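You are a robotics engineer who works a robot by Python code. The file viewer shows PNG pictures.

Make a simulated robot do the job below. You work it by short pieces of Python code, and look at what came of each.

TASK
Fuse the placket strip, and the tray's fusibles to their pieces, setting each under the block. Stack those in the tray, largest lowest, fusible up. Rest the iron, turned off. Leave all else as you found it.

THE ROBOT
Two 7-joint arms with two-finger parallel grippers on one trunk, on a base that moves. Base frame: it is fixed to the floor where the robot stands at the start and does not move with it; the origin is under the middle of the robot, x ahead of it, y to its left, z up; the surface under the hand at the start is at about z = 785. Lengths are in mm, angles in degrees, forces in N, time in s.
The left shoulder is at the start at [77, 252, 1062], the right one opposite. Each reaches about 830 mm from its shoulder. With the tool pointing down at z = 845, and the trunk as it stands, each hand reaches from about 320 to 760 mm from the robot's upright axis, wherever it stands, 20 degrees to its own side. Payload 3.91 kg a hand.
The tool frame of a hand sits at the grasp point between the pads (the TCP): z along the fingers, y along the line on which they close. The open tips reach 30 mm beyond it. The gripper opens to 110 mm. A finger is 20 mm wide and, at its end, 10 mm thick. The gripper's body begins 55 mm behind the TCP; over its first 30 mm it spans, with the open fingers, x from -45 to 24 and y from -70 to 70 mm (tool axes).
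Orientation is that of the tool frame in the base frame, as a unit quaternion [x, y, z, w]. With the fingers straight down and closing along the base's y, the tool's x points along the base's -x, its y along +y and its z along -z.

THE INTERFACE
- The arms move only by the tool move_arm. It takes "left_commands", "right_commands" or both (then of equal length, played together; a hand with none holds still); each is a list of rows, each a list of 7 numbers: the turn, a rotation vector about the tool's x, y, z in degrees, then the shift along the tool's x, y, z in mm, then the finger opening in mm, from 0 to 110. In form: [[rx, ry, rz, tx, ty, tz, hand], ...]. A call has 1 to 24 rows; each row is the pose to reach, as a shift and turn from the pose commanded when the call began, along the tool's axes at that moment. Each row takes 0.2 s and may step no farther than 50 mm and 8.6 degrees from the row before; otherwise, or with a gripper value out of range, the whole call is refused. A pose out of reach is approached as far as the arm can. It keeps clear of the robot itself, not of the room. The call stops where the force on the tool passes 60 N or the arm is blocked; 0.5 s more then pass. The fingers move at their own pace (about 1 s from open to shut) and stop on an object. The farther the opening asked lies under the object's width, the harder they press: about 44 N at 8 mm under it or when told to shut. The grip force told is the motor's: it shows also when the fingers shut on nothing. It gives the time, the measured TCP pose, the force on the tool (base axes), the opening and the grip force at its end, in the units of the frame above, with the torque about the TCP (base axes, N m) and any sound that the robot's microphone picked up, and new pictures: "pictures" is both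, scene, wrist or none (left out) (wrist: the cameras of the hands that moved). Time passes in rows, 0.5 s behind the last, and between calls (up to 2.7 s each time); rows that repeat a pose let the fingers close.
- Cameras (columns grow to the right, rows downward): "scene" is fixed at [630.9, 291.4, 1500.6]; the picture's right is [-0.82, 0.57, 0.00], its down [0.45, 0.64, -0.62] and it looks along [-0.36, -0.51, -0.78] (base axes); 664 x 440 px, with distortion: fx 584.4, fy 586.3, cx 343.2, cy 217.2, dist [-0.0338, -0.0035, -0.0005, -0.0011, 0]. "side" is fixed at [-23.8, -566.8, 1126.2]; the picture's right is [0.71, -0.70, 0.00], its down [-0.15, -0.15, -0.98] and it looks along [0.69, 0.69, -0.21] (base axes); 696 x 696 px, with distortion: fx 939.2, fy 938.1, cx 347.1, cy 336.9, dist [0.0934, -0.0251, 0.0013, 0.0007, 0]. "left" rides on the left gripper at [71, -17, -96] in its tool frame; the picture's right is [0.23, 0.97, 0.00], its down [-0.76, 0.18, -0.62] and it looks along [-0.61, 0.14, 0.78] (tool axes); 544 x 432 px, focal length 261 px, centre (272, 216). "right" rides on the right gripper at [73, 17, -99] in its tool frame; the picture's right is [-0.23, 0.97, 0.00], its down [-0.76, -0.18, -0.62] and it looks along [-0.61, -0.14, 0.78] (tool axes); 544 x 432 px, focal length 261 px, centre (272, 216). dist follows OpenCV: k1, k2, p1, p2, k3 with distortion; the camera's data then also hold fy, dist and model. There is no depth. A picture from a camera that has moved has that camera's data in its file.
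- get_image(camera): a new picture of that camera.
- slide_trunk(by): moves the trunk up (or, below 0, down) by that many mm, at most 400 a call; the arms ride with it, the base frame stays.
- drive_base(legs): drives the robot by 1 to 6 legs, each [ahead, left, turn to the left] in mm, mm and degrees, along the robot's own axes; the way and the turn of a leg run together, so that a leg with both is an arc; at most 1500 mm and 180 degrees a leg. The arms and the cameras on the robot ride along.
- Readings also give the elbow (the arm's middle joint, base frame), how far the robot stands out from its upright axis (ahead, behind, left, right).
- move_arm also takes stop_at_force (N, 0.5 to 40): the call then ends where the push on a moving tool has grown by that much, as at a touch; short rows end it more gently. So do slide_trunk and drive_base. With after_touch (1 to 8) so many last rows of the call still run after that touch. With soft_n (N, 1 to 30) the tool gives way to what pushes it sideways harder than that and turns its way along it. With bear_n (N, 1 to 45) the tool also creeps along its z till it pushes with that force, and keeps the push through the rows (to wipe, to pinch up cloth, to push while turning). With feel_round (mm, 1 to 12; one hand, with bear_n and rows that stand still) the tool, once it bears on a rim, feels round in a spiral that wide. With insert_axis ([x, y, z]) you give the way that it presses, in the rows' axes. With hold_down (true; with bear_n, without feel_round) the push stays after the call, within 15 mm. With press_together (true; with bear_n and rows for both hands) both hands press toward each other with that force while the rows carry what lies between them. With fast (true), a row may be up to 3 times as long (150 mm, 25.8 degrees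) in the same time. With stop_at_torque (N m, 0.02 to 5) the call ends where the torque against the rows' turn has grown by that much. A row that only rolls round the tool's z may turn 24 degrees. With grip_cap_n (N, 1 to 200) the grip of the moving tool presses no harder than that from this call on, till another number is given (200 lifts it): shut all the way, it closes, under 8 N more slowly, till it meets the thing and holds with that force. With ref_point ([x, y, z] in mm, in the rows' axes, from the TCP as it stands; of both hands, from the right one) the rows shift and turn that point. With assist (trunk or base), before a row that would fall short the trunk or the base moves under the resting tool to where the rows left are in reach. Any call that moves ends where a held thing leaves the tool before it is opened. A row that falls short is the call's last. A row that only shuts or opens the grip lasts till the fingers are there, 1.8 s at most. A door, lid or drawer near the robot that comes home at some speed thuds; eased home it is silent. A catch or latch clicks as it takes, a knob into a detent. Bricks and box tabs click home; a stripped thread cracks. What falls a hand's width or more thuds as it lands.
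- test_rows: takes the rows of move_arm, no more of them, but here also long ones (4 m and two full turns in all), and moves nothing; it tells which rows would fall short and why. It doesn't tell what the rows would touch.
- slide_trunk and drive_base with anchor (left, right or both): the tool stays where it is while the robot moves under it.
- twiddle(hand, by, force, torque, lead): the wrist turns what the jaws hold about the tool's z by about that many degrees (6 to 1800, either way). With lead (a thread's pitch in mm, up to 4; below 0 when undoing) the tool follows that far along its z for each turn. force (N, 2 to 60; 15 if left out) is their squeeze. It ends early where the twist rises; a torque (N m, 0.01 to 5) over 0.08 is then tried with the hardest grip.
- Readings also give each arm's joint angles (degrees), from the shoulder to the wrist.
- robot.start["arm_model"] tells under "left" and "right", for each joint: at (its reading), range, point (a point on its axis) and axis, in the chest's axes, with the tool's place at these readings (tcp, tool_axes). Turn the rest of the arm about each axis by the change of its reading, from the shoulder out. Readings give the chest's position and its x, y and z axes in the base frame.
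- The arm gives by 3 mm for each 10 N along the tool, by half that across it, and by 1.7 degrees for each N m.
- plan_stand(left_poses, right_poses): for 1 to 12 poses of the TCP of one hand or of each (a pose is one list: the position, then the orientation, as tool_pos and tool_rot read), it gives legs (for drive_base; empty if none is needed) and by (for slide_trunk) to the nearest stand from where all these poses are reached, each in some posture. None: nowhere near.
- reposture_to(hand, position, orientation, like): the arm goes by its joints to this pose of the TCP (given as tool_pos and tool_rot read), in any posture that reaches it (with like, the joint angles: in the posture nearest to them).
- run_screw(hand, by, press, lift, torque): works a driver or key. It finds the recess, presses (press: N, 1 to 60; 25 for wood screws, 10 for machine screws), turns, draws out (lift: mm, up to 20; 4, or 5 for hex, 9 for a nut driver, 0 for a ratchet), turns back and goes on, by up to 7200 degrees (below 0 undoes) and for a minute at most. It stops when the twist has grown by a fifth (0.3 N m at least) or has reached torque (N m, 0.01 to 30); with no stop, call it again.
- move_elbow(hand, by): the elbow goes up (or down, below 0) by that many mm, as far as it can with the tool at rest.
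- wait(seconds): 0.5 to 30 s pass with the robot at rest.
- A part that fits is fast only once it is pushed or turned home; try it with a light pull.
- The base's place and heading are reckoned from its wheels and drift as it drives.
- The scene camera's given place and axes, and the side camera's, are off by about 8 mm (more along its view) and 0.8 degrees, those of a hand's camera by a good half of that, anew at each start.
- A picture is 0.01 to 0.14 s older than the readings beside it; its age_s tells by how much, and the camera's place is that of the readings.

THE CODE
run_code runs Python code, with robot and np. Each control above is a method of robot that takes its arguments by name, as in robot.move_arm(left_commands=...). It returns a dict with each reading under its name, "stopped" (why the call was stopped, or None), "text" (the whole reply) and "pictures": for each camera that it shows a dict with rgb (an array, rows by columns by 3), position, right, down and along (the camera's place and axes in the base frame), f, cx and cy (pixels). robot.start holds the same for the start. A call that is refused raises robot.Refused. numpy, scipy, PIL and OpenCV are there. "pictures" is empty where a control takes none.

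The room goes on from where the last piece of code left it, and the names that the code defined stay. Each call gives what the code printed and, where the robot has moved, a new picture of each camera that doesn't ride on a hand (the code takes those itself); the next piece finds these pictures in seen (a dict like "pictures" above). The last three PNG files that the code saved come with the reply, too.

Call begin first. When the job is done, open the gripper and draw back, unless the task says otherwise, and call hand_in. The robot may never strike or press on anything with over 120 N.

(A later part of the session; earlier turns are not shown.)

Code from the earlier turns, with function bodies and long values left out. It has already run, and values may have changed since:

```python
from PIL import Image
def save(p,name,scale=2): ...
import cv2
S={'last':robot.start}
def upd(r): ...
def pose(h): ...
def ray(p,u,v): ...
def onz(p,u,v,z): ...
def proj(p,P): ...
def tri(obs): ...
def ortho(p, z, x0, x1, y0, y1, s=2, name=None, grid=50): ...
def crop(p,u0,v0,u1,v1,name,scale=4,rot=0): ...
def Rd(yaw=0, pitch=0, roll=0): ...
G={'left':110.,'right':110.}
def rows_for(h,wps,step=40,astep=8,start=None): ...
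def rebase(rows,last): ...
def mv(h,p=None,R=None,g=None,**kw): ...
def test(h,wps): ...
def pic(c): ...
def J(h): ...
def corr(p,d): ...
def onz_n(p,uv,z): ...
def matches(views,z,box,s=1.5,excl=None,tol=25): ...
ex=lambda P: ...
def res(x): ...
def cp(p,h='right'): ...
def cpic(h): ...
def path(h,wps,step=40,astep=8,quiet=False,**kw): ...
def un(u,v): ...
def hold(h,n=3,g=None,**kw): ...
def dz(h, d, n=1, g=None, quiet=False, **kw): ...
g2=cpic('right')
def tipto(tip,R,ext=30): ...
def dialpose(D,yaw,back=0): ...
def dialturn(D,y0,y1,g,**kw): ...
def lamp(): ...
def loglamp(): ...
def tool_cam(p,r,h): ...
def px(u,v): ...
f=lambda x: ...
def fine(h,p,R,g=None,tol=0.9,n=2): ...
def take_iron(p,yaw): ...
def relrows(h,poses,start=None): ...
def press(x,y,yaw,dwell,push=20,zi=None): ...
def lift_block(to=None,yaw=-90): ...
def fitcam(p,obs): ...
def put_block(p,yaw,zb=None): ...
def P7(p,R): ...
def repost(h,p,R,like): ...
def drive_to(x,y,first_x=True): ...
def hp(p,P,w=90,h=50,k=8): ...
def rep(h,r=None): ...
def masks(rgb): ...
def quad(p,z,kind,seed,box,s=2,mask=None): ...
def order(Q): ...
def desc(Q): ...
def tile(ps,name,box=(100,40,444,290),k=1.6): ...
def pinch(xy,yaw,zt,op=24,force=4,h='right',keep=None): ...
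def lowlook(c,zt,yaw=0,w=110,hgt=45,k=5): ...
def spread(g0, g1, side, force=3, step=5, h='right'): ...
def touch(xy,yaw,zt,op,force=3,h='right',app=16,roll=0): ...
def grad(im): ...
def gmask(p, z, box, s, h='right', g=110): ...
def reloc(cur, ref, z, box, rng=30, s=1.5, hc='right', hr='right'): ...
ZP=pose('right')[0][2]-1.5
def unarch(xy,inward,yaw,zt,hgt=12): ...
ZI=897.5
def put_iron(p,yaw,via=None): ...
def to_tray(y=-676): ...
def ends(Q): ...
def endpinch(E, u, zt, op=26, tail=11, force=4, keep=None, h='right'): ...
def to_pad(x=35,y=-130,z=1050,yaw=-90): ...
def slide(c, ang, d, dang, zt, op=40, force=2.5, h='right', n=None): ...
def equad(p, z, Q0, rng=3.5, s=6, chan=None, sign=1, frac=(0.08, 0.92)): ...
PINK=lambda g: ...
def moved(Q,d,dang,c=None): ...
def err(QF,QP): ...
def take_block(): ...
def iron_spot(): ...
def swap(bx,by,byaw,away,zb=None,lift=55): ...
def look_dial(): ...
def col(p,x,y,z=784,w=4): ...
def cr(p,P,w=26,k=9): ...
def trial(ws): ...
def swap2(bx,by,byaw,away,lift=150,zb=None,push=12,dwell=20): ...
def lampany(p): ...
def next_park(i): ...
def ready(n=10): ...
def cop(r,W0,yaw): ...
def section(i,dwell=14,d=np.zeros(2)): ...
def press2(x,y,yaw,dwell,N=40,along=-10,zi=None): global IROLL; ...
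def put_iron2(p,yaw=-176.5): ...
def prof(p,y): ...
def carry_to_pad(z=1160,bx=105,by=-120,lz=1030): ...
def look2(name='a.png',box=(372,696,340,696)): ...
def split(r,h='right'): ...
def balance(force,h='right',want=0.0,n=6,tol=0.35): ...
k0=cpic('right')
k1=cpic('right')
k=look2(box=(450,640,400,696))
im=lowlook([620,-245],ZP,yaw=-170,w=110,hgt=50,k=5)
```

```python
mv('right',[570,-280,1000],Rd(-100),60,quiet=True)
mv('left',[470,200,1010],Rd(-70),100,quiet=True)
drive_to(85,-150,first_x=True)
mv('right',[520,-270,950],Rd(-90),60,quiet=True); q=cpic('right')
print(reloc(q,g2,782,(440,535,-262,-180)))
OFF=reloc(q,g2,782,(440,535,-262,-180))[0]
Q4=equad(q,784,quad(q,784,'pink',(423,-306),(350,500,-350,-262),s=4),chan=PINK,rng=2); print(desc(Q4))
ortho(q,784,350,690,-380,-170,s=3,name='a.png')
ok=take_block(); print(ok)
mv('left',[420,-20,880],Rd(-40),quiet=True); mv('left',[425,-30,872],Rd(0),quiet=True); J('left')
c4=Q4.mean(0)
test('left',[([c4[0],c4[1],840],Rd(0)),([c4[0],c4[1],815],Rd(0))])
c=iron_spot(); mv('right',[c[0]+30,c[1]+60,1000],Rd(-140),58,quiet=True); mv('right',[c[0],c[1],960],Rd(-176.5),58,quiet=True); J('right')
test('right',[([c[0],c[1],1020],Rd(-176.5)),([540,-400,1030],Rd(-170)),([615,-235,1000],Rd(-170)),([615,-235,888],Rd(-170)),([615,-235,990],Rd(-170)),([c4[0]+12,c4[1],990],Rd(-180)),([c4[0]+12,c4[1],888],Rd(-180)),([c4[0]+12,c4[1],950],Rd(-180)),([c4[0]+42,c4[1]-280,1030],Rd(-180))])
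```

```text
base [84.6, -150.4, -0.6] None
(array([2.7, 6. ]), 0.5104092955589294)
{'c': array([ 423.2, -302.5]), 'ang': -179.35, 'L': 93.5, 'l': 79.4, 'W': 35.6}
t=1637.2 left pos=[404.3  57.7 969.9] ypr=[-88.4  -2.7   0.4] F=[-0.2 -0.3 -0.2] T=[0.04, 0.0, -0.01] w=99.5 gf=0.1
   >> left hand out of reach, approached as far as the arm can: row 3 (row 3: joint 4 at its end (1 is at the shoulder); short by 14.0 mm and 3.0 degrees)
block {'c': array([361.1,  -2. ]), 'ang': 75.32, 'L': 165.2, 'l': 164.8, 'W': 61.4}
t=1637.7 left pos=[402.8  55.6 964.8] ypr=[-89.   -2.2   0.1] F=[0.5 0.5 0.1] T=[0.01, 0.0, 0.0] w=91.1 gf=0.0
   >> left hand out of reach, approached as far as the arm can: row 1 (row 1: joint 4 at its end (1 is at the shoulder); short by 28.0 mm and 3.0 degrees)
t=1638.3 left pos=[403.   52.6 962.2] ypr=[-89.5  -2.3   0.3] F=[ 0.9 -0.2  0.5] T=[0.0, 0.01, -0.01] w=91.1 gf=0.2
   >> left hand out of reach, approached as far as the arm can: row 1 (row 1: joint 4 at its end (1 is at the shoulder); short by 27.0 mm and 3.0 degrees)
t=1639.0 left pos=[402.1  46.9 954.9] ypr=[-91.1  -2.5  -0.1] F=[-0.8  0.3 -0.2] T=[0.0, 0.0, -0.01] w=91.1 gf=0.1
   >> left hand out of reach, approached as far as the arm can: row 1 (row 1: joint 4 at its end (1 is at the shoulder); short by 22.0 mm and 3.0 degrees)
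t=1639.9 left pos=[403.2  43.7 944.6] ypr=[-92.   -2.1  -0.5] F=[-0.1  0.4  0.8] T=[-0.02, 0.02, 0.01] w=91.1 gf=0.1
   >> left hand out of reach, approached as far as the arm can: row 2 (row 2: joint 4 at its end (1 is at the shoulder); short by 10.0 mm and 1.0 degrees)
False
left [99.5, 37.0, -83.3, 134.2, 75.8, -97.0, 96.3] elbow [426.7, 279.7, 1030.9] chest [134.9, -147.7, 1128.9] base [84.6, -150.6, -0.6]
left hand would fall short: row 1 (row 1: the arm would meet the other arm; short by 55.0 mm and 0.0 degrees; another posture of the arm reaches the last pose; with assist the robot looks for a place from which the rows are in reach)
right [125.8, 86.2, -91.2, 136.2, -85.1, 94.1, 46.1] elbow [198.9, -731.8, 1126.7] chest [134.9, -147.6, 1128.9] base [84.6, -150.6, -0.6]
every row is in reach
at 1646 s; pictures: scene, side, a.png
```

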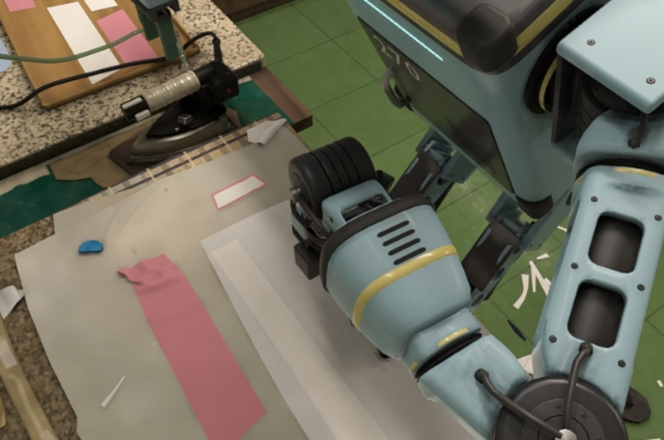

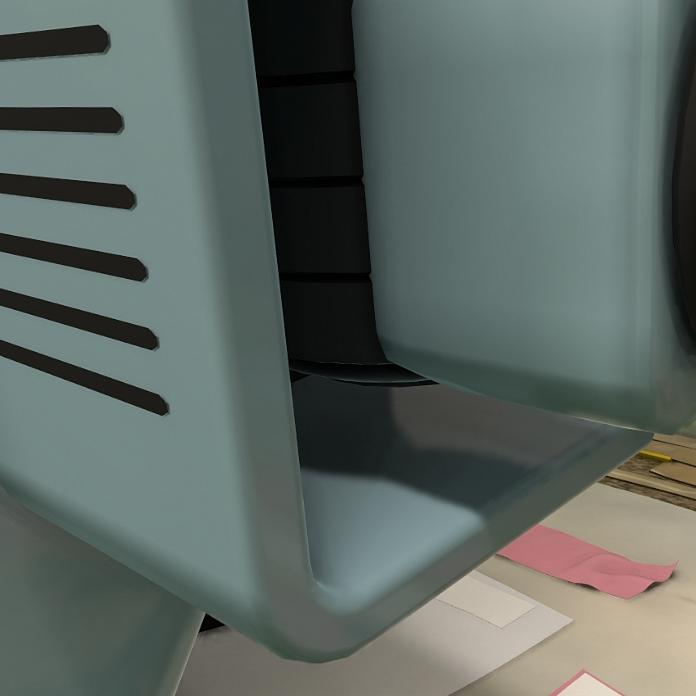

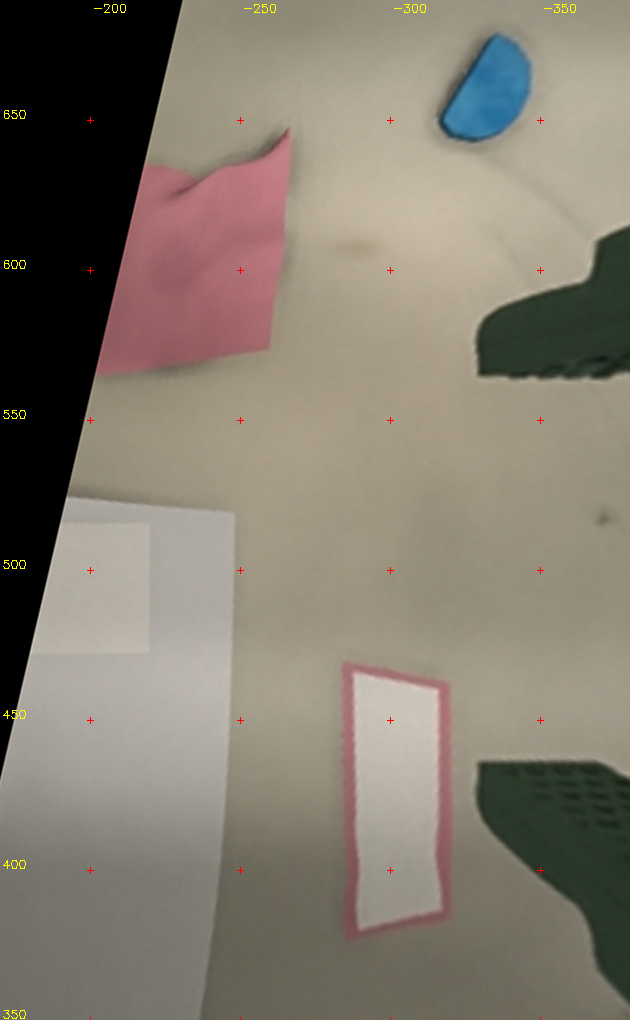

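```python
mv('left',[470,100,990],Rd(-60),100,quiet=True)
mv('right',[520,-400,1020],Rd(-130),58,quiet=True)
drive_to(28,-150)
mv('right',[520,-270,950],Rd(-90),60,quiet=True); q=cpic('right')
OFF=reloc(q,g2,782,(440,535,-262,-180))[0]; print(OFF)
Q4=equad(q,784,quad(q,784,'pink',(423,-306),(350,500,-350,-262),s=4),chan=PINK,rng=2); print(desc(Q4)); c4=Q4.mean(0)
c=iron_spot(); mv('right',[c[0]+30,c[1]+60,1000],Rd(-140),58,quiet=True); mv('right',[c[0],c[1],960],Rd(-176.5),58,quiet=True); J('right')
ok=take_block(); print(ok)
if ok:
    mv('left',[420,-10,880],Rd(-40),quiet=True); mv('left',[425,-20,872],Rd(0),quiet=True); J('left')
    test('left',[([c4[0],c4[1],840],Rd(0)),([c4[0],c4[1],815],Rd(0))])
    test('right',[([c[0],c[1],1020],Rd(-176.5)),([540,-400,1030],Rd(-170)),([615,-235,1000],Rd(-170)),([615,-235,888],Rd(-170)),([615,-235,990],Rd(-170)),([c4[0]+12,c4[1],990],Rd(-180)),([c4[0]+12,c4[1],888],Rd(-180)),([c4[0]+12,c4[1],950],Rd(-180)),([c4[0]+42,c4[1]-280,1030],Rd(-180))])
print(loglamp())
```

```text
base [29.9, -147.8, -0.7] None
[4. 6.]
{'c': array([ 419. , -317.5]), 'ang': -178.01, 'L': 142.0, 'l': 39.9, 'W': 5.7}
right [118.1, 78.3, -85.0, 125.3, -87.1, 94.1, 43.0] elbow [185.8, -717.3, 1124.6] chest [76.6, -147.5, 1132.8] base [29.7, -147.8, -0.7]
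block {'c': array([360.1,  -4.2]), 'ang': 73.74, 'L': 161.2, 'l': 161.0, 'W': 64.4}
t=1663.5 left pos=[361.6  -5.1 819. ] ypr=[-106.5   -0.1   -0.3] F=[-0.4  0.4  0.4] T=[0.02, -0.02, -0.01] w=65.6 gf=43.6
t=1664.4 left pos=[359.7  -4.9 869.1] ypr=[-106.5   -0.1   -0.3] F=[ 0.3  0.6 -3.2] T=[-0.01, 0.02, 0.02] w=65.6 gf=43.3
True
left [97.8, 37.7, -79.1, 124.1, 75.6, -97.4, 84.8] elbow [365.4, 280.7, 1028.4] chest [78.1, -147.1, 1130.6] base [29.7, -147.8, -0.7]
every row is in reach
every row is in reach
(1668.1, (101, 250))
at 1668 s; pictures: scene, side
```

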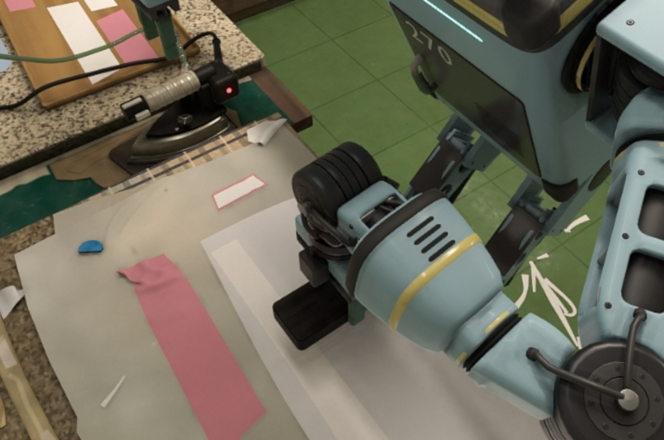

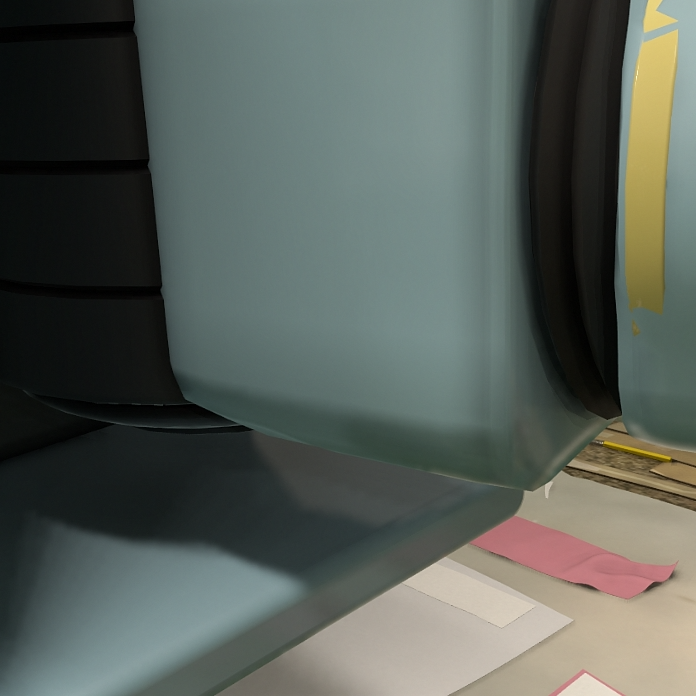

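```python
Q4=equad(q,784,np.array([[469.5,-284],[377,-285.5],[384,-320.5],[463,-320]])+[1.3,0],chan=PINK,rng=3); print(desc(Q4)); c4=Q4.mean(0)
IROLL=-0.3
ok=take_iron(iron_spot(),-176.5); c=iron_spot()
if ok:
    r=path('right',[([c[0],c[1],1010],Rd(-176.5)),([540,-400,1020],Rd(-170)),([615,-228,990],Rd(-170)),([615,-228,ZI+30],Rd(-170,0,IROLL))],step=25,astep=5)
    R=Rd(-170,0,IROLL); fine('right',np.array([615,-228,ZI+16]),R)
    z=pose('right')[0][2]
    r=dz('right',-(z-ZI-3),20); s1=pic('side')
    r=dz('right',6,3,quiet=True); r=dz('right',-8,10); 
    r=dz('right',8,2,quiet=True); s2=pic('side')
    press2(615,-228,-170,5,N=30)
    dz('right',50,3,quiet=True); mv('right',[560,-380,1020],Rd(-175),step=25,quiet=True)
    s3=pic('side'); sc=pic('scene')
    Image.fromarray(np.hstack([cv2.resize(s3['rgb'][500:640,520:696],None,fx=4.6,fy=4.6,interpolation=cv2.INTER_CUBIC)[:640],cv2.resize(sc['rgb'][220:380,80:240],None,fx=4,fy=4,interpolation=cv2.INTER_CUBIC)])).save('a.png')
```

```text
{'c': array([ 424.6, -301.8]), 'ang': -179.68, 'L': 93.1, 'l': 78.5, 'W': 35.4}
t=1672.7 right pos=[ 419.9 -517.4  845.6] ypr=[-176.6    0.3   -0.4] F=[ 0.5  0.5 -0.2] T=[0.01, -0.01, 0.0] w=57.4 gf=0.2
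t=1673.7 right pos=[ 419.4 -518.9  847. ] ypr=[-176.7    0.5   -0.1] F=[ 0.7 -4.4 -0.1] T=[0.02, -0.01, -0.02] w=31.2 gf=44.0
t=1675.8 right pos=[ 420.9 -517.8  946.5] ypr=[-176.1    0.1   -0.3] F=[  0.7   0.9 -20.9] T=[0.04, -0.22, 0.29] w=31.2 gf=44.1
t=1680.5 right pos=[ 616.4 -229.4  925.8] ypr=[-170.6    0.2   -0.1] F=[  0.2  -0.4 -20.2] T=[0.04, -0.04, 0.06] w=31.2 gf=44.5
t=1686.6 right pos=[ 613.8 -228.9  903.4] ypr=[-170.1   -0.2   -0.2] F=[ -1.9   1.1 -20.4] T=[-0.03, 0.03, -0.07] w=31.2 gf=44.0
t=1690.1 right pos=[ 614.8 -229.4  899.8] ypr=[-170.2   -0.4   -0.2] F=[ -0.9   1.1 -19.5] T=[-0.01, 0.09, -0.06] w=31.2 gf=43.9
  cop [-36. -12.] F [ 1.8  0.8 18.6] T [-0.2  0.4  0.1] z 896.3
  cop [-23.  10.] F [ 2.4 -1.7 28.1] T [-0.   0.4  0. ] z 896.2
  cop [-16.  -9.] F [ 1.4  1.  29.7] T [-0.2  0.3  0. ] z 897.4
  end cop [-15.  10.] F [ 1.3 -0.4 28.2]
t=1698.0 right pos=[ 616.6 -226.4  897.4] ypr=[-170.     0.6   -0.3] F=[1.9 0.3 7. ] T=[0.19, 0.24, 0.01] w=31.2 gf=44.4
at 1702 s; pictures: scene, side, a.png
```

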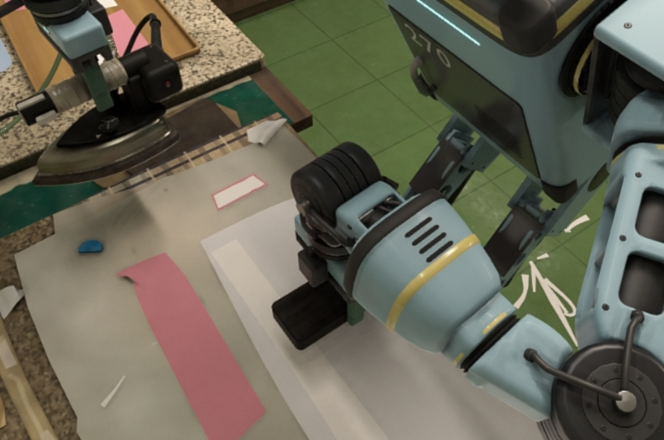

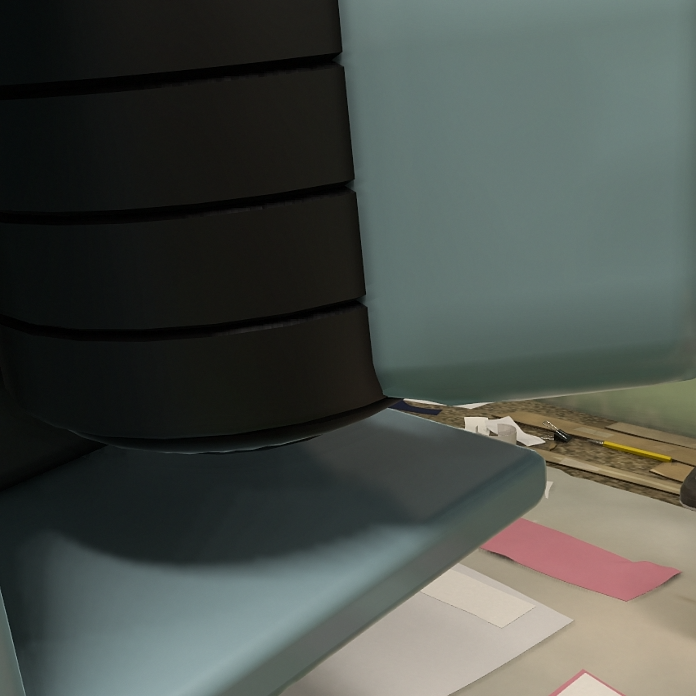

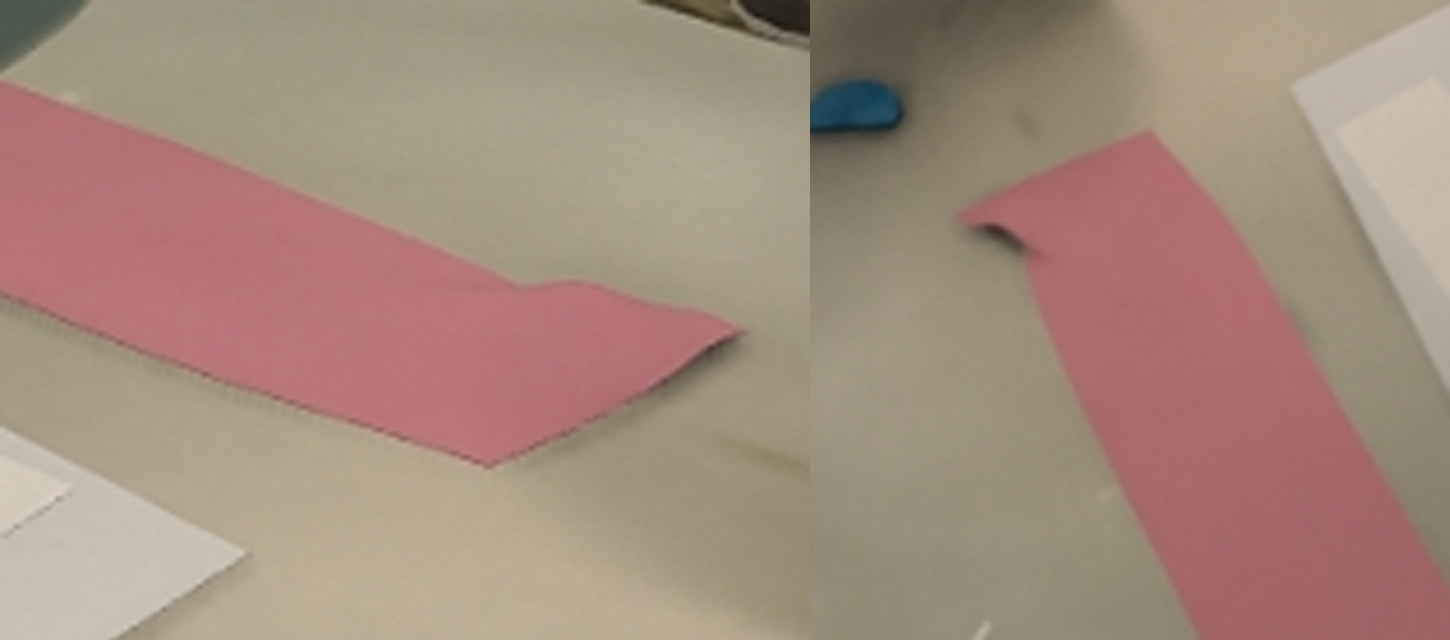

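```python
mv('right',[c4[0]+14,c4[1]-2,1000],Rd(-180),step=20,quiet=True)
ready()
mv('right',[c4[0]+14,c4[1]-2,ZI+40],Rd(-180),step=25,quiet=True)
tc=press2(c4[0]+14,c4[1]-2,-180,11); print('contact',tc); S['pp']=pic('scene')
ok=swap2(c4[0]-1,c4[1],0,[30,-280],lift=130); print(ok)
dz('left',8,2,quiet=True); dz('left',48,2,quiet=True); mv('left',[425,-20,875],Rd(0),quiet=True)
IROLL=-0.5
IR=put_iron2(list(np.array([419,-522.5])+OFF)+[847.5]); IRW=IR[0][:2]-OFF; IROLL=0; print(IRW)
mv('left',[400,0,885],Rd(-60),quiet=True); mv('left',[360,0,880],Rd(-106),quiet=True)
put_block(np.array([357,-8.5])+OFF,-106,zb=S['zb']+0.5)
mv('left',[420,150,1000],Rd(-60),100,quiet=True)
mv('right',[520,-380,1000],Rd(-130),60,quiet=True)
mv('right',[425,-300,930],Rd(-90),70,quiet=True); k=cpic('right')
mv('right',[640,-240,880],Rd(-150),90,quiet=True); k2=cpic('right')
Image.fromarray(np.hstack([ortho(k,784,355,495,-345,-260,s=5,grid=0),ortho(k2,784,545,685,-300,-170,s=5,grid=10)])).save('a.png')
im=lowlook([628,-238],ZP,yaw=-170,w=70,hgt=35,k=8); Image.fromarray(im).save('c.png')
```

```text
ready at 1703.6
  cop [-31.  -0.] F [ 3.2 -2.6 29. ] T [-0.3  0.5  0.1] z 898.0
  cop [-17.  -0.] F [ 1.6 -2.  37.4] T [-0.2  0.5  0.1] z 897.8
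  end cop [-14.   4.] F [ 0.9 -2.8 35.6]
t=1719.4 right pos=[ 440.5 -302.7  897.9] ypr=[179.9   0.5  -0.1] F=[ 2.5 -2.6 15.1] T=[-0.16, 0.2, 0.3] w=31.2 gf=43.8
contact 1708.7
iron off at 1719.8
t=1723.0 left pos=[ 424.6 -302.   819.4] ypr=[-0.1  0.  -0.3] F=[-0.3  0.8 11. ] T=[0.01, 0.08, -0.01] w=65.6 gf=44.5
t=1743.1 left pos=[ 424.5 -302.1  819.4] ypr=[-0.1  0.1 -0.2] F=[ 0.1  1.2 11.1] T=[0.04, 0.05, 0.0] w=65.6 gf=43.8
True
t=1755.6 right pos=[ 425.  -516.5  848.4] ypr=[-176.6    0.2   -0.4] F=[ 3.8 -0.9 -1.8] T=[-0.17, 0.34, 0.19] w=31.2 gf=44.2
t=1757.8 right pos=[ 424.3 -515.9  848.5] ypr=[-176.8   -0.    -0.6] F=[ 0.2  0.6 -0.4] T=[0.03, 0.02, -0.01] w=58.2 gf=0.2
[ 421.  -522.5]
t=1767.6 left pos=[362.6  -2.9 819.7] ypr=[-105.7    0.    -0.2] F=[ 0.  -0.5 -0.6] T=[0.05, -0.01, 0.02] w=65.6 gf=44.3
t=1768.4 left pos=[361.1  -3.7 818.2] ypr=[-105.7    0.    -0.2] F=[-0.2 -0.9 -0.4] T=[-0.03, -0.03, -0.04] w=91.3 gf=0.0
t=1779.0 right pos=[ 639.2 -236.2  858.6] ypr=[-169.9   21.1    0.3] F=[-0.2 -0.1 -0.1] T=[-0.01, 0.02, -0.01] w=100.5 gf=0.1
   >> right hand out of reach, approached as far as the arm can: row 2 (row 2: the arm is stretched; short by 9.0 mm and 6.0 degrees)
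at 1780 s; pictures: scene, side, a.png, c.png
```

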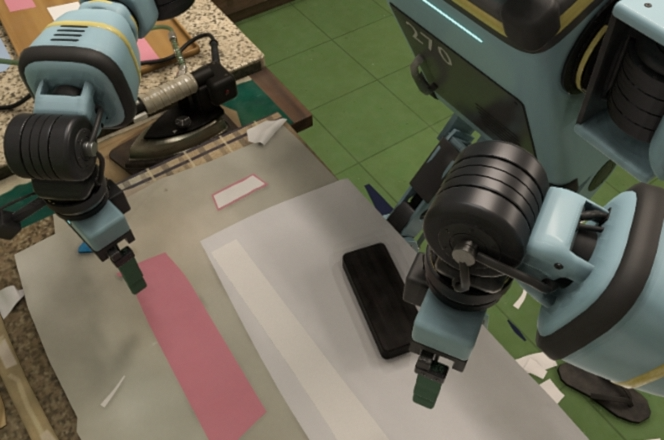

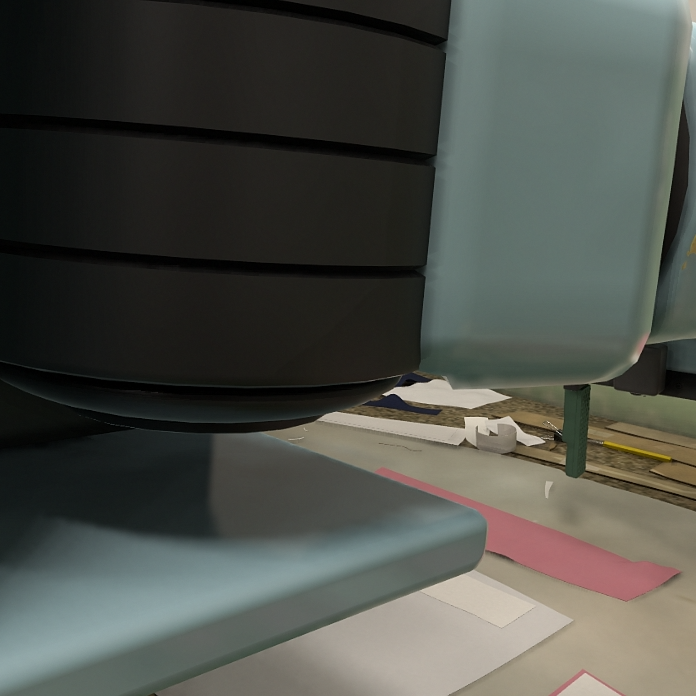

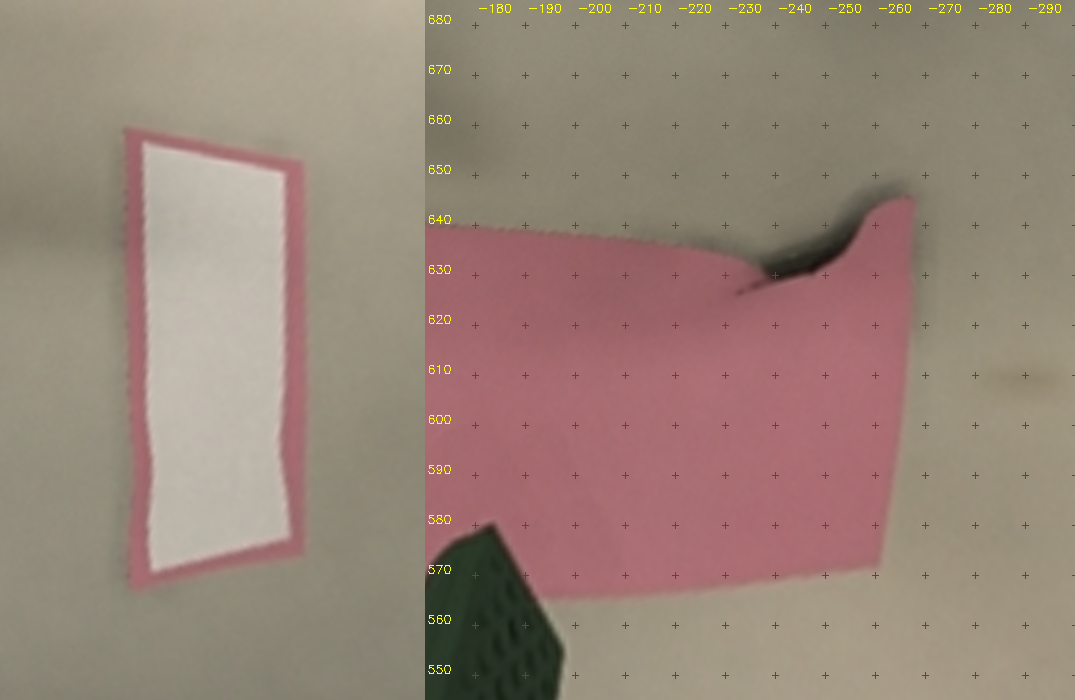

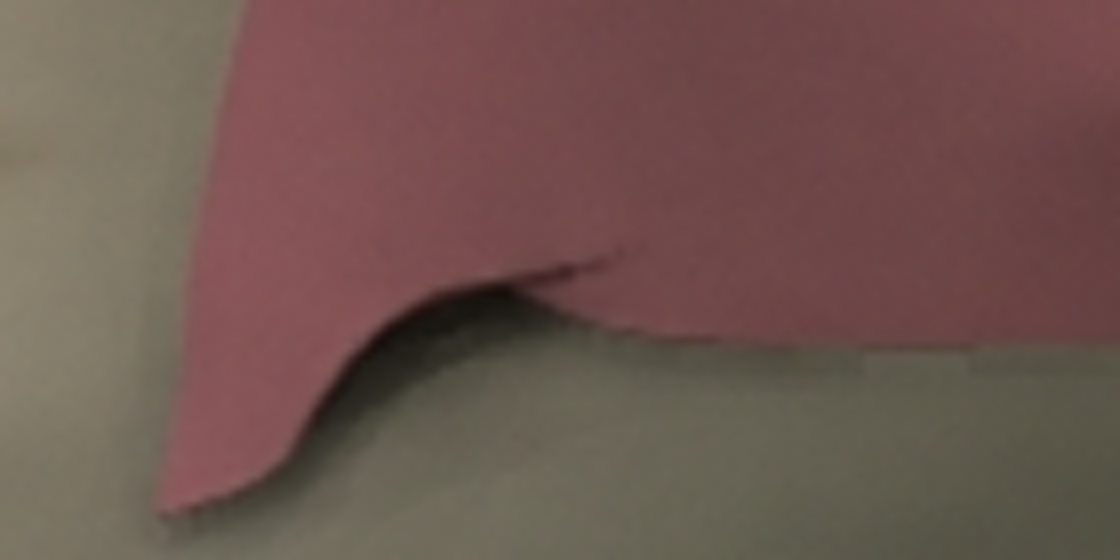

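```python
mv('right',[630,-236,880],Rd(-80),60,quiet=True); mv('right',[636,-236,860],Rd(0),42,quiet=True); hold('right',3,42)
touch([636,-236],0,ZP+0.5,42,4,app=14)
balance(12)
k0=cpic('right')
spread(42,50,-1,force=12,step=1.6); k1=cpic('right'); print(split(S['last']))
dz('right',8,3,quiet=True); dz('right',30,2,quiet=True)
mv('right',[640,-240,880],Rd(-150),90,quiet=True); k2=cpic('right')
ortho(k2,784,545,685,-300,-170,s=5,grid=10,name='a.png')
Image.fromarray(np.hstack([k0['rgb'],k1['rgb']])).resize((1632,648),Image.LANCZOS).save('c.png')
```

```text
t=1786.1 right pos=[ 634.2 -235.7  861.2] ypr=[-0.5 -0.   0. ] F=[-0.1  0.3 -0.6] T=[0.0, 0.05, 0.0] w=42.4 gf=0.0
t=1790.7 right pos=[ 636.3 -235.9  815.8] ypr=[-0.3 -0.1 -0.1] F=[-0.7 -0.1  5. ] T=[0.01, 0.04, 0.04] w=42.3 gf=0.2
split [0.19] t=1791.7 right pos=[ 636.3 -235.9  815.7] ypr=[-0.3 -0.1 -0. ] F=[-1.4 -1.  12. ] T=[0.03, 0.11, 0.03] w=42.3 gf=0.1
t=1793.9 right pos=[ 636.6 -236.6  816.4] ypr=[-0.1  0.2  0. ] F=[-0.9  2.9 11.9] T=[0.01, 0.06, -0.01] w=49.4 gf=1.4
-0.21587071616462655
at 1800 s; pictures: scene, side, a.png, c.png
```

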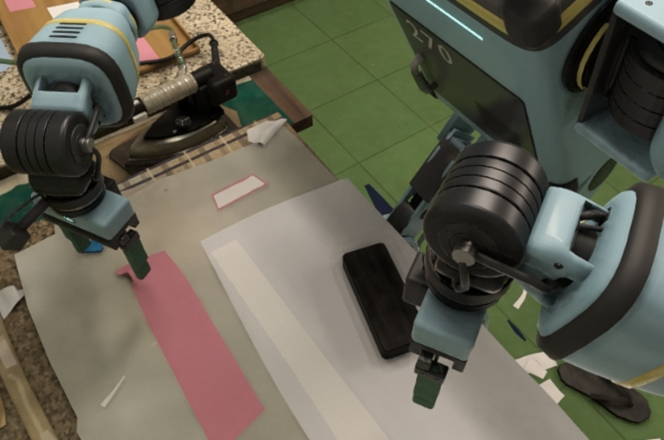

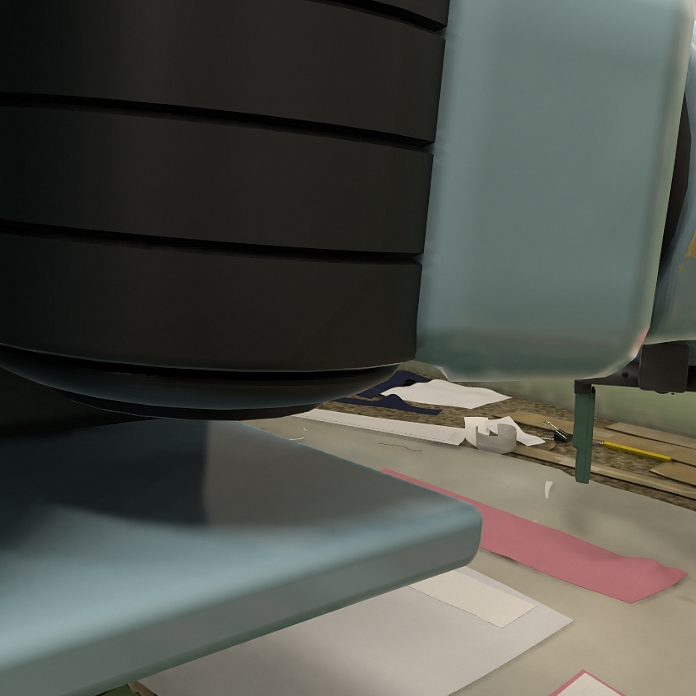

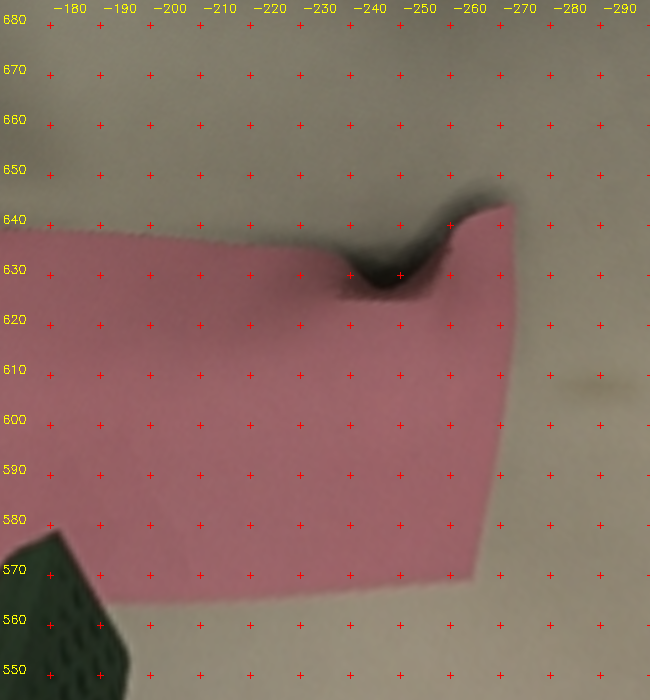

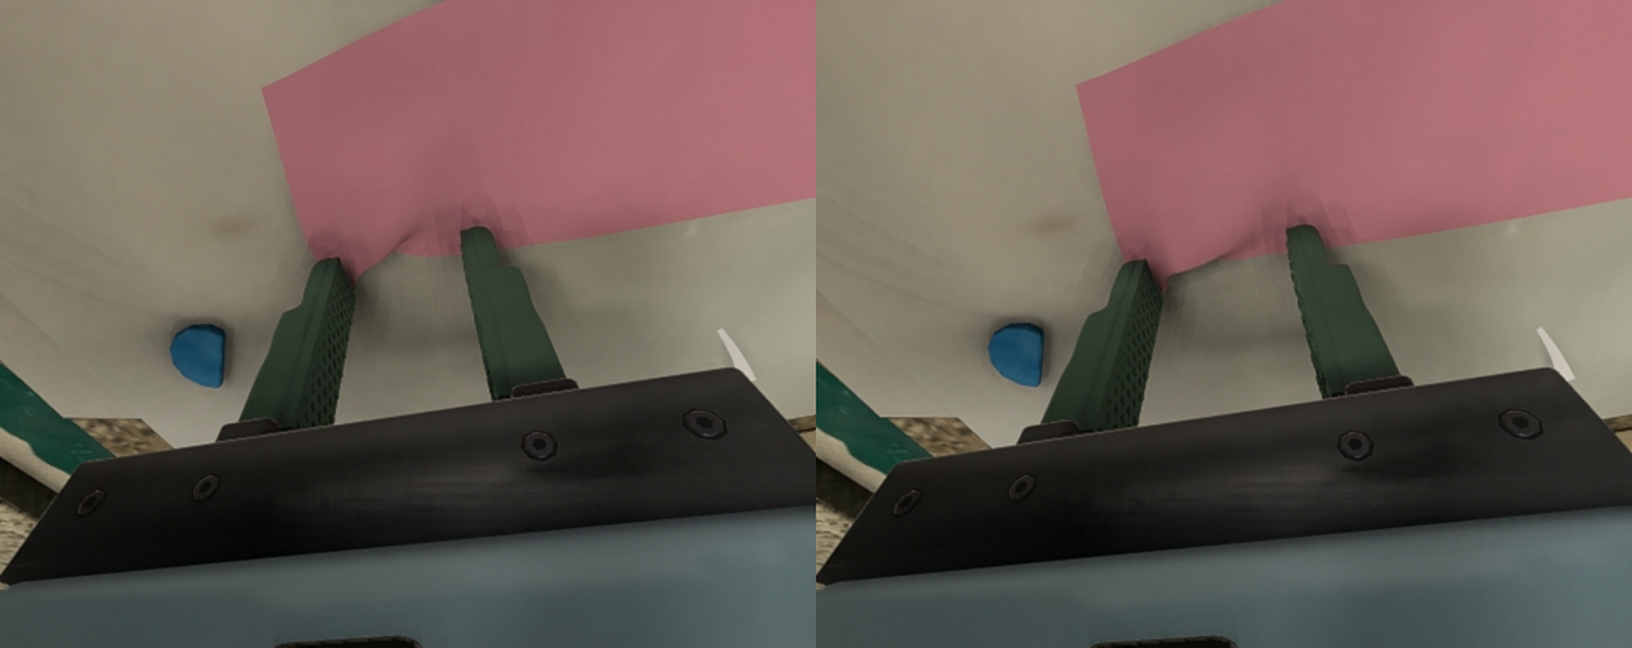

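```python
mv('right',[630,-240,880],Rd(-80),46,quiet=True); mv('right',[636,-240,860],Rd(0),46,quiet=True); hold('right',3,46)
touch([635,-240],0,ZP+0.5,46,4,app=14)
balance(12)
spread(46,54,-1,force=12,step=1.6); k0=cpic('right')
Ra=pose('right')[1]
rows=[[0,0,0]+[float(v) for v in Ra.inv().apply([-12*t,0,0])[:2]]+[0,54] for t in (0.17,0.33,0.5,0.67,0.83,1,1)]
r=upd(robot.move_arm(right_commands=rows,bear_n=8)); rep('right'); k1=cpic('right')
dz('right',8,3,quiet=True); dz('right',30,2,quiet=True)
mv('right',[635,-240,880],Rd(-150),90,quiet=True); k2=cpic('right')
ortho(k2,784,535,675,-300,-170,s=5,grid=10,name='a.png')
Image.fromarray(np.hstack([k0['rgb'],k1['rgb']])).resize((1632,648),Image.LANCZOS).save('c.png')
```

```text
t=1805.5 right pos=[ 634.8 -240.   860.6] ypr=[-0.2  0.  -0.2] F=[ 0.3 -0.2  0.9] T=[-0.02, -0.01, 0.0] w=45.5 gf=0.1
t=1809.5 right pos=[ 634.4 -239.7  817.2] ypr=[-0.1  0.  -0.1] F=[-1.1 -0.9  3.8] T=[0.09, 0.04, -0.01] w=45.4 gf=0.1
split [0.34] t=1810.5 right pos=[ 634.4 -239.7  817. ] ypr=[ 0.  -0.   0.1] F=[-2.  -2.3 12.6] T=[0.05, 0.09, 0.04] w=45.4 gf=0.1
t=1812.7 right pos=[ 634.8 -243.8  816.3] ypr=[-0.1  0.2  0. ] F=[-0.1 -0.3 11. ] T=[0.0, 0.05, 0.02] w=53.6 gf=2.6
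t=1814.5 right pos=[ 623.1 -242.6  816.8] ypr=[-0.1  0.3  0. ] F=[ 2.7 -0.2  7.3] T=[0.03, -0.09, 0.0] w=52.9 gf=0.0
at 1820 s; pictures: scene, side, a.png, c.png
```

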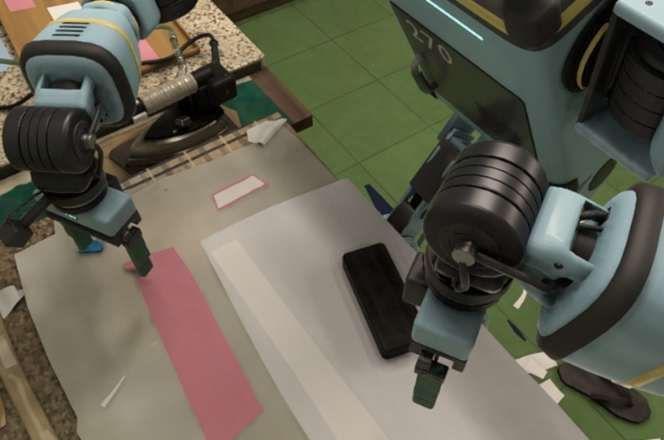

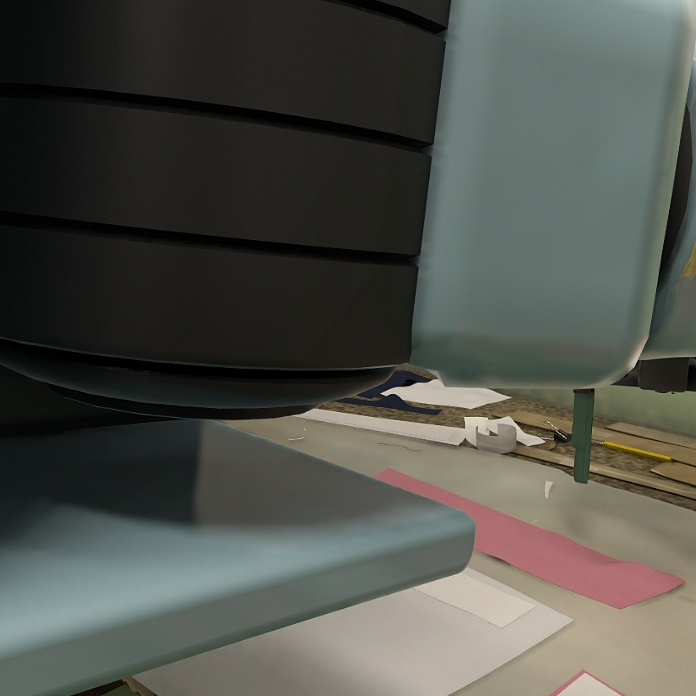

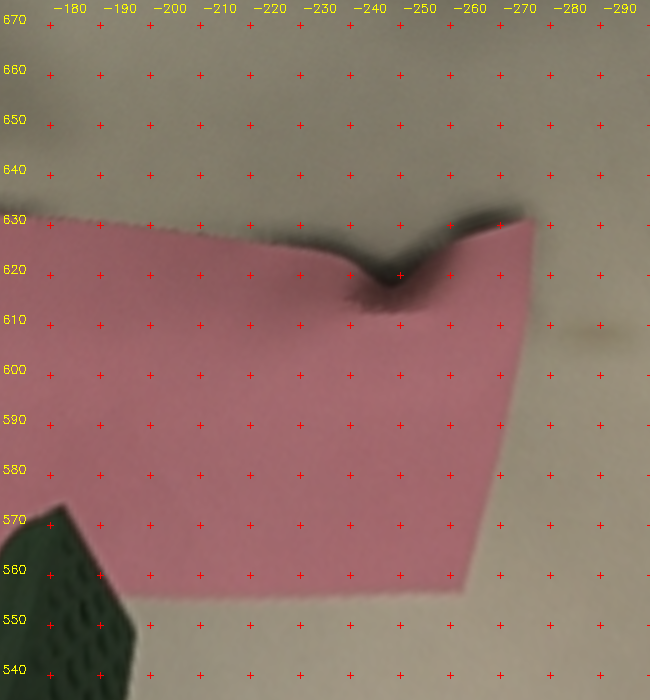

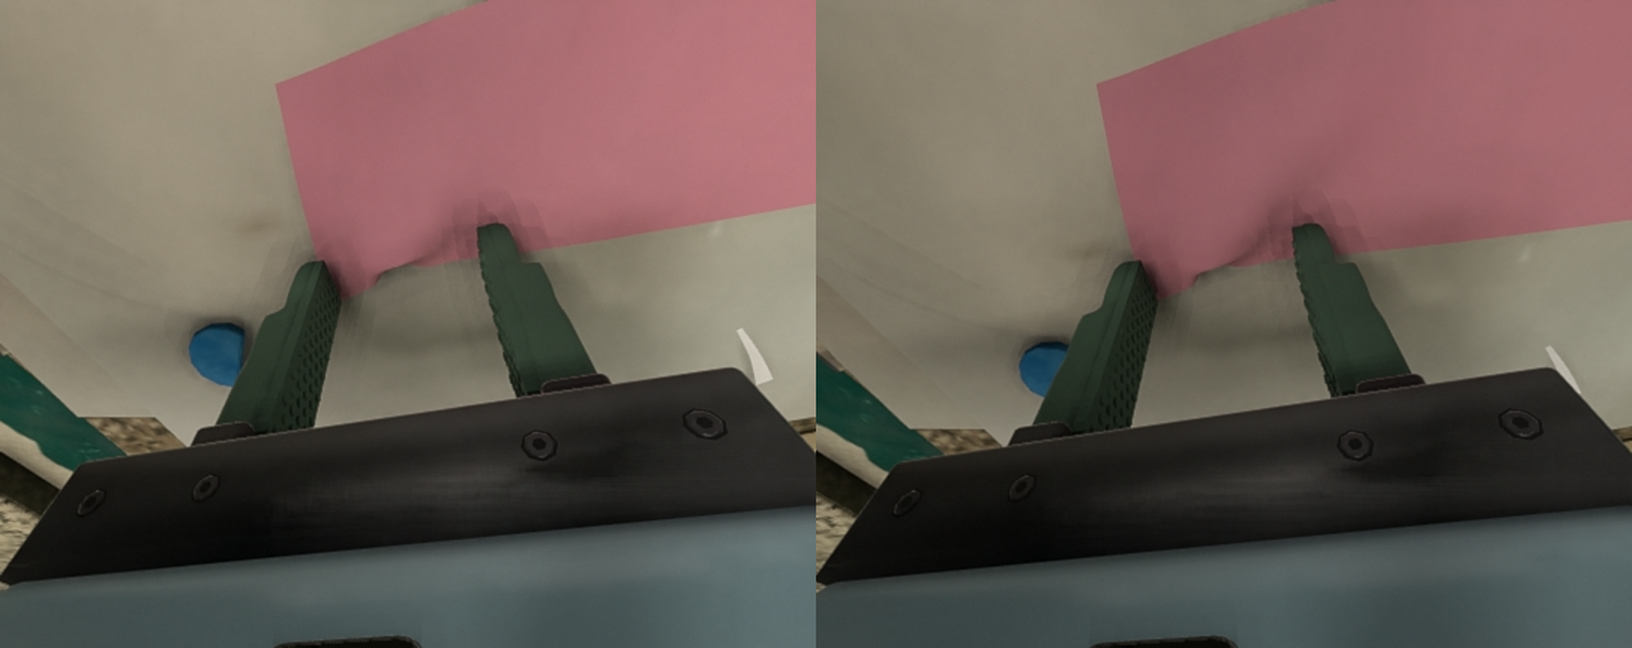

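```python
mv('right',[620,-248,880],Rd(-80),0,quiet=True); mv('right',[615,-248,860],Rd(0),0,quiet=True); hold('right',3,0)
unarch([614,-248],[-1,0],0,ZP,hgt=11)
mv('right',[630,-240,880],Rd(-80),90,quiet=True); mv('right',[630,-240,880],Rd(-150),90,quiet=True); k2=cpic('right')
ortho(k2,784,530,670,-300,-170,s=5,grid=10,name='a.png')
```

```text
t=1825.6 right pos=[ 616.6 -246.3  861.2] ypr=[-0.1  0.2  0. ] F=[ 0.6 -0.3  0.5] T=[-0.03, 0.04, 0.01] w=0.1 gf=21.7
t=1829.9 right pos=[ 604.3 -248.6  817.2] ypr=[-0.1  0.  -0.1] F=[ 0.9  0.1 -0.2] T=[-0.02, 0.01, 0.05] w=0.1 gf=21.5
at 1835 s; pictures: scene, side, a.png
```

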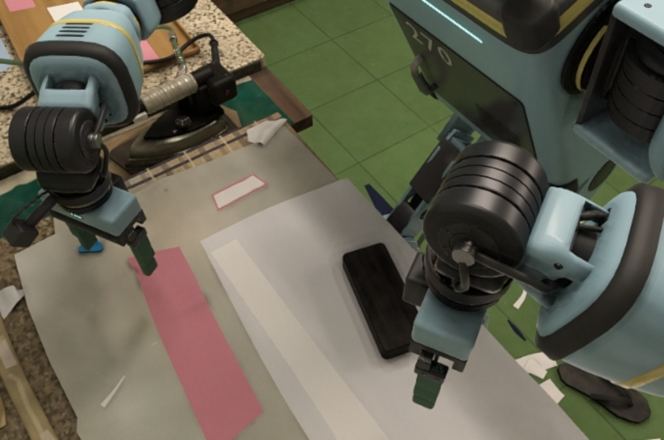

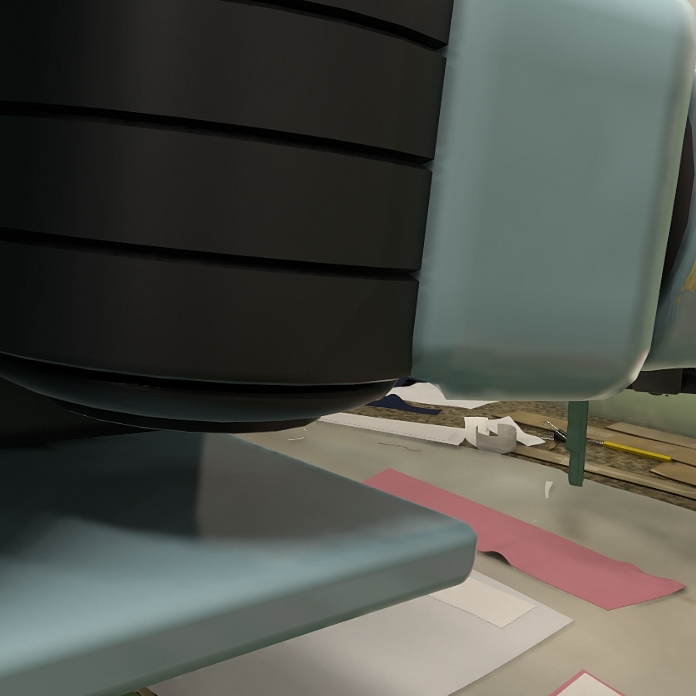

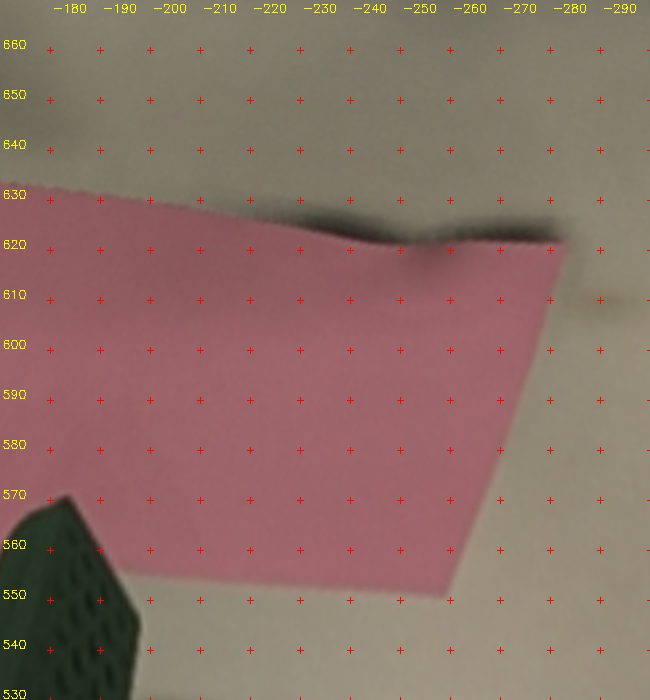

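```python
mv('right',[610,-225,880],Rd(-80),50,quiet=True); mv('right',[590,-222,860],Rd(-4),50,quiet=True); hold('right',3,50)
slide([589,-222],86,[12,-8],3.5,ZP+0.5,op=50,n=9)
mv('right',[610,-120,1010],Rd(0),110,quiet=True); kk=cpic('right')
ortho(kk,784,520,690,-320,90,s=3,grid=20,name='c.png')
print(desc(quad(kk,784,'pink',(600,-120),(545,680,-310,80),s=2)))
```

```text
t=1840.7 right pos=[ 588.7 -221.4  860.3] ypr=[-3.9 -0.1  0.1] F=[-0.1 -0.4 -0.1] T=[0.0, -0.02, 0.0] w=50.1 gf=0.0
t=1845.4 right pos=[ 591.5 -221.7  816.8] ypr=[-3.9 -0.1 -0. ] F=[ 0.1 -1.1  3.7] T=[0.01, 0.02, -0.02] w=50.1 gf=0.1
t=1847.8 right pos=[ 602.6 -229.2  815.3] ypr=[ 0.  -0.3  0. ] F=[-0.3  1.   3. ] T=[-0.02, 0.01, -0.04] w=50.1 gf=0.0
{'c': array([ 606.3, -124.7], dtype=float32), 'ang': 87.84, 'L': 326.8, 'l': 291.2, 'W': 73.6}
at 1851 s; pictures: scene, side, c.png
```

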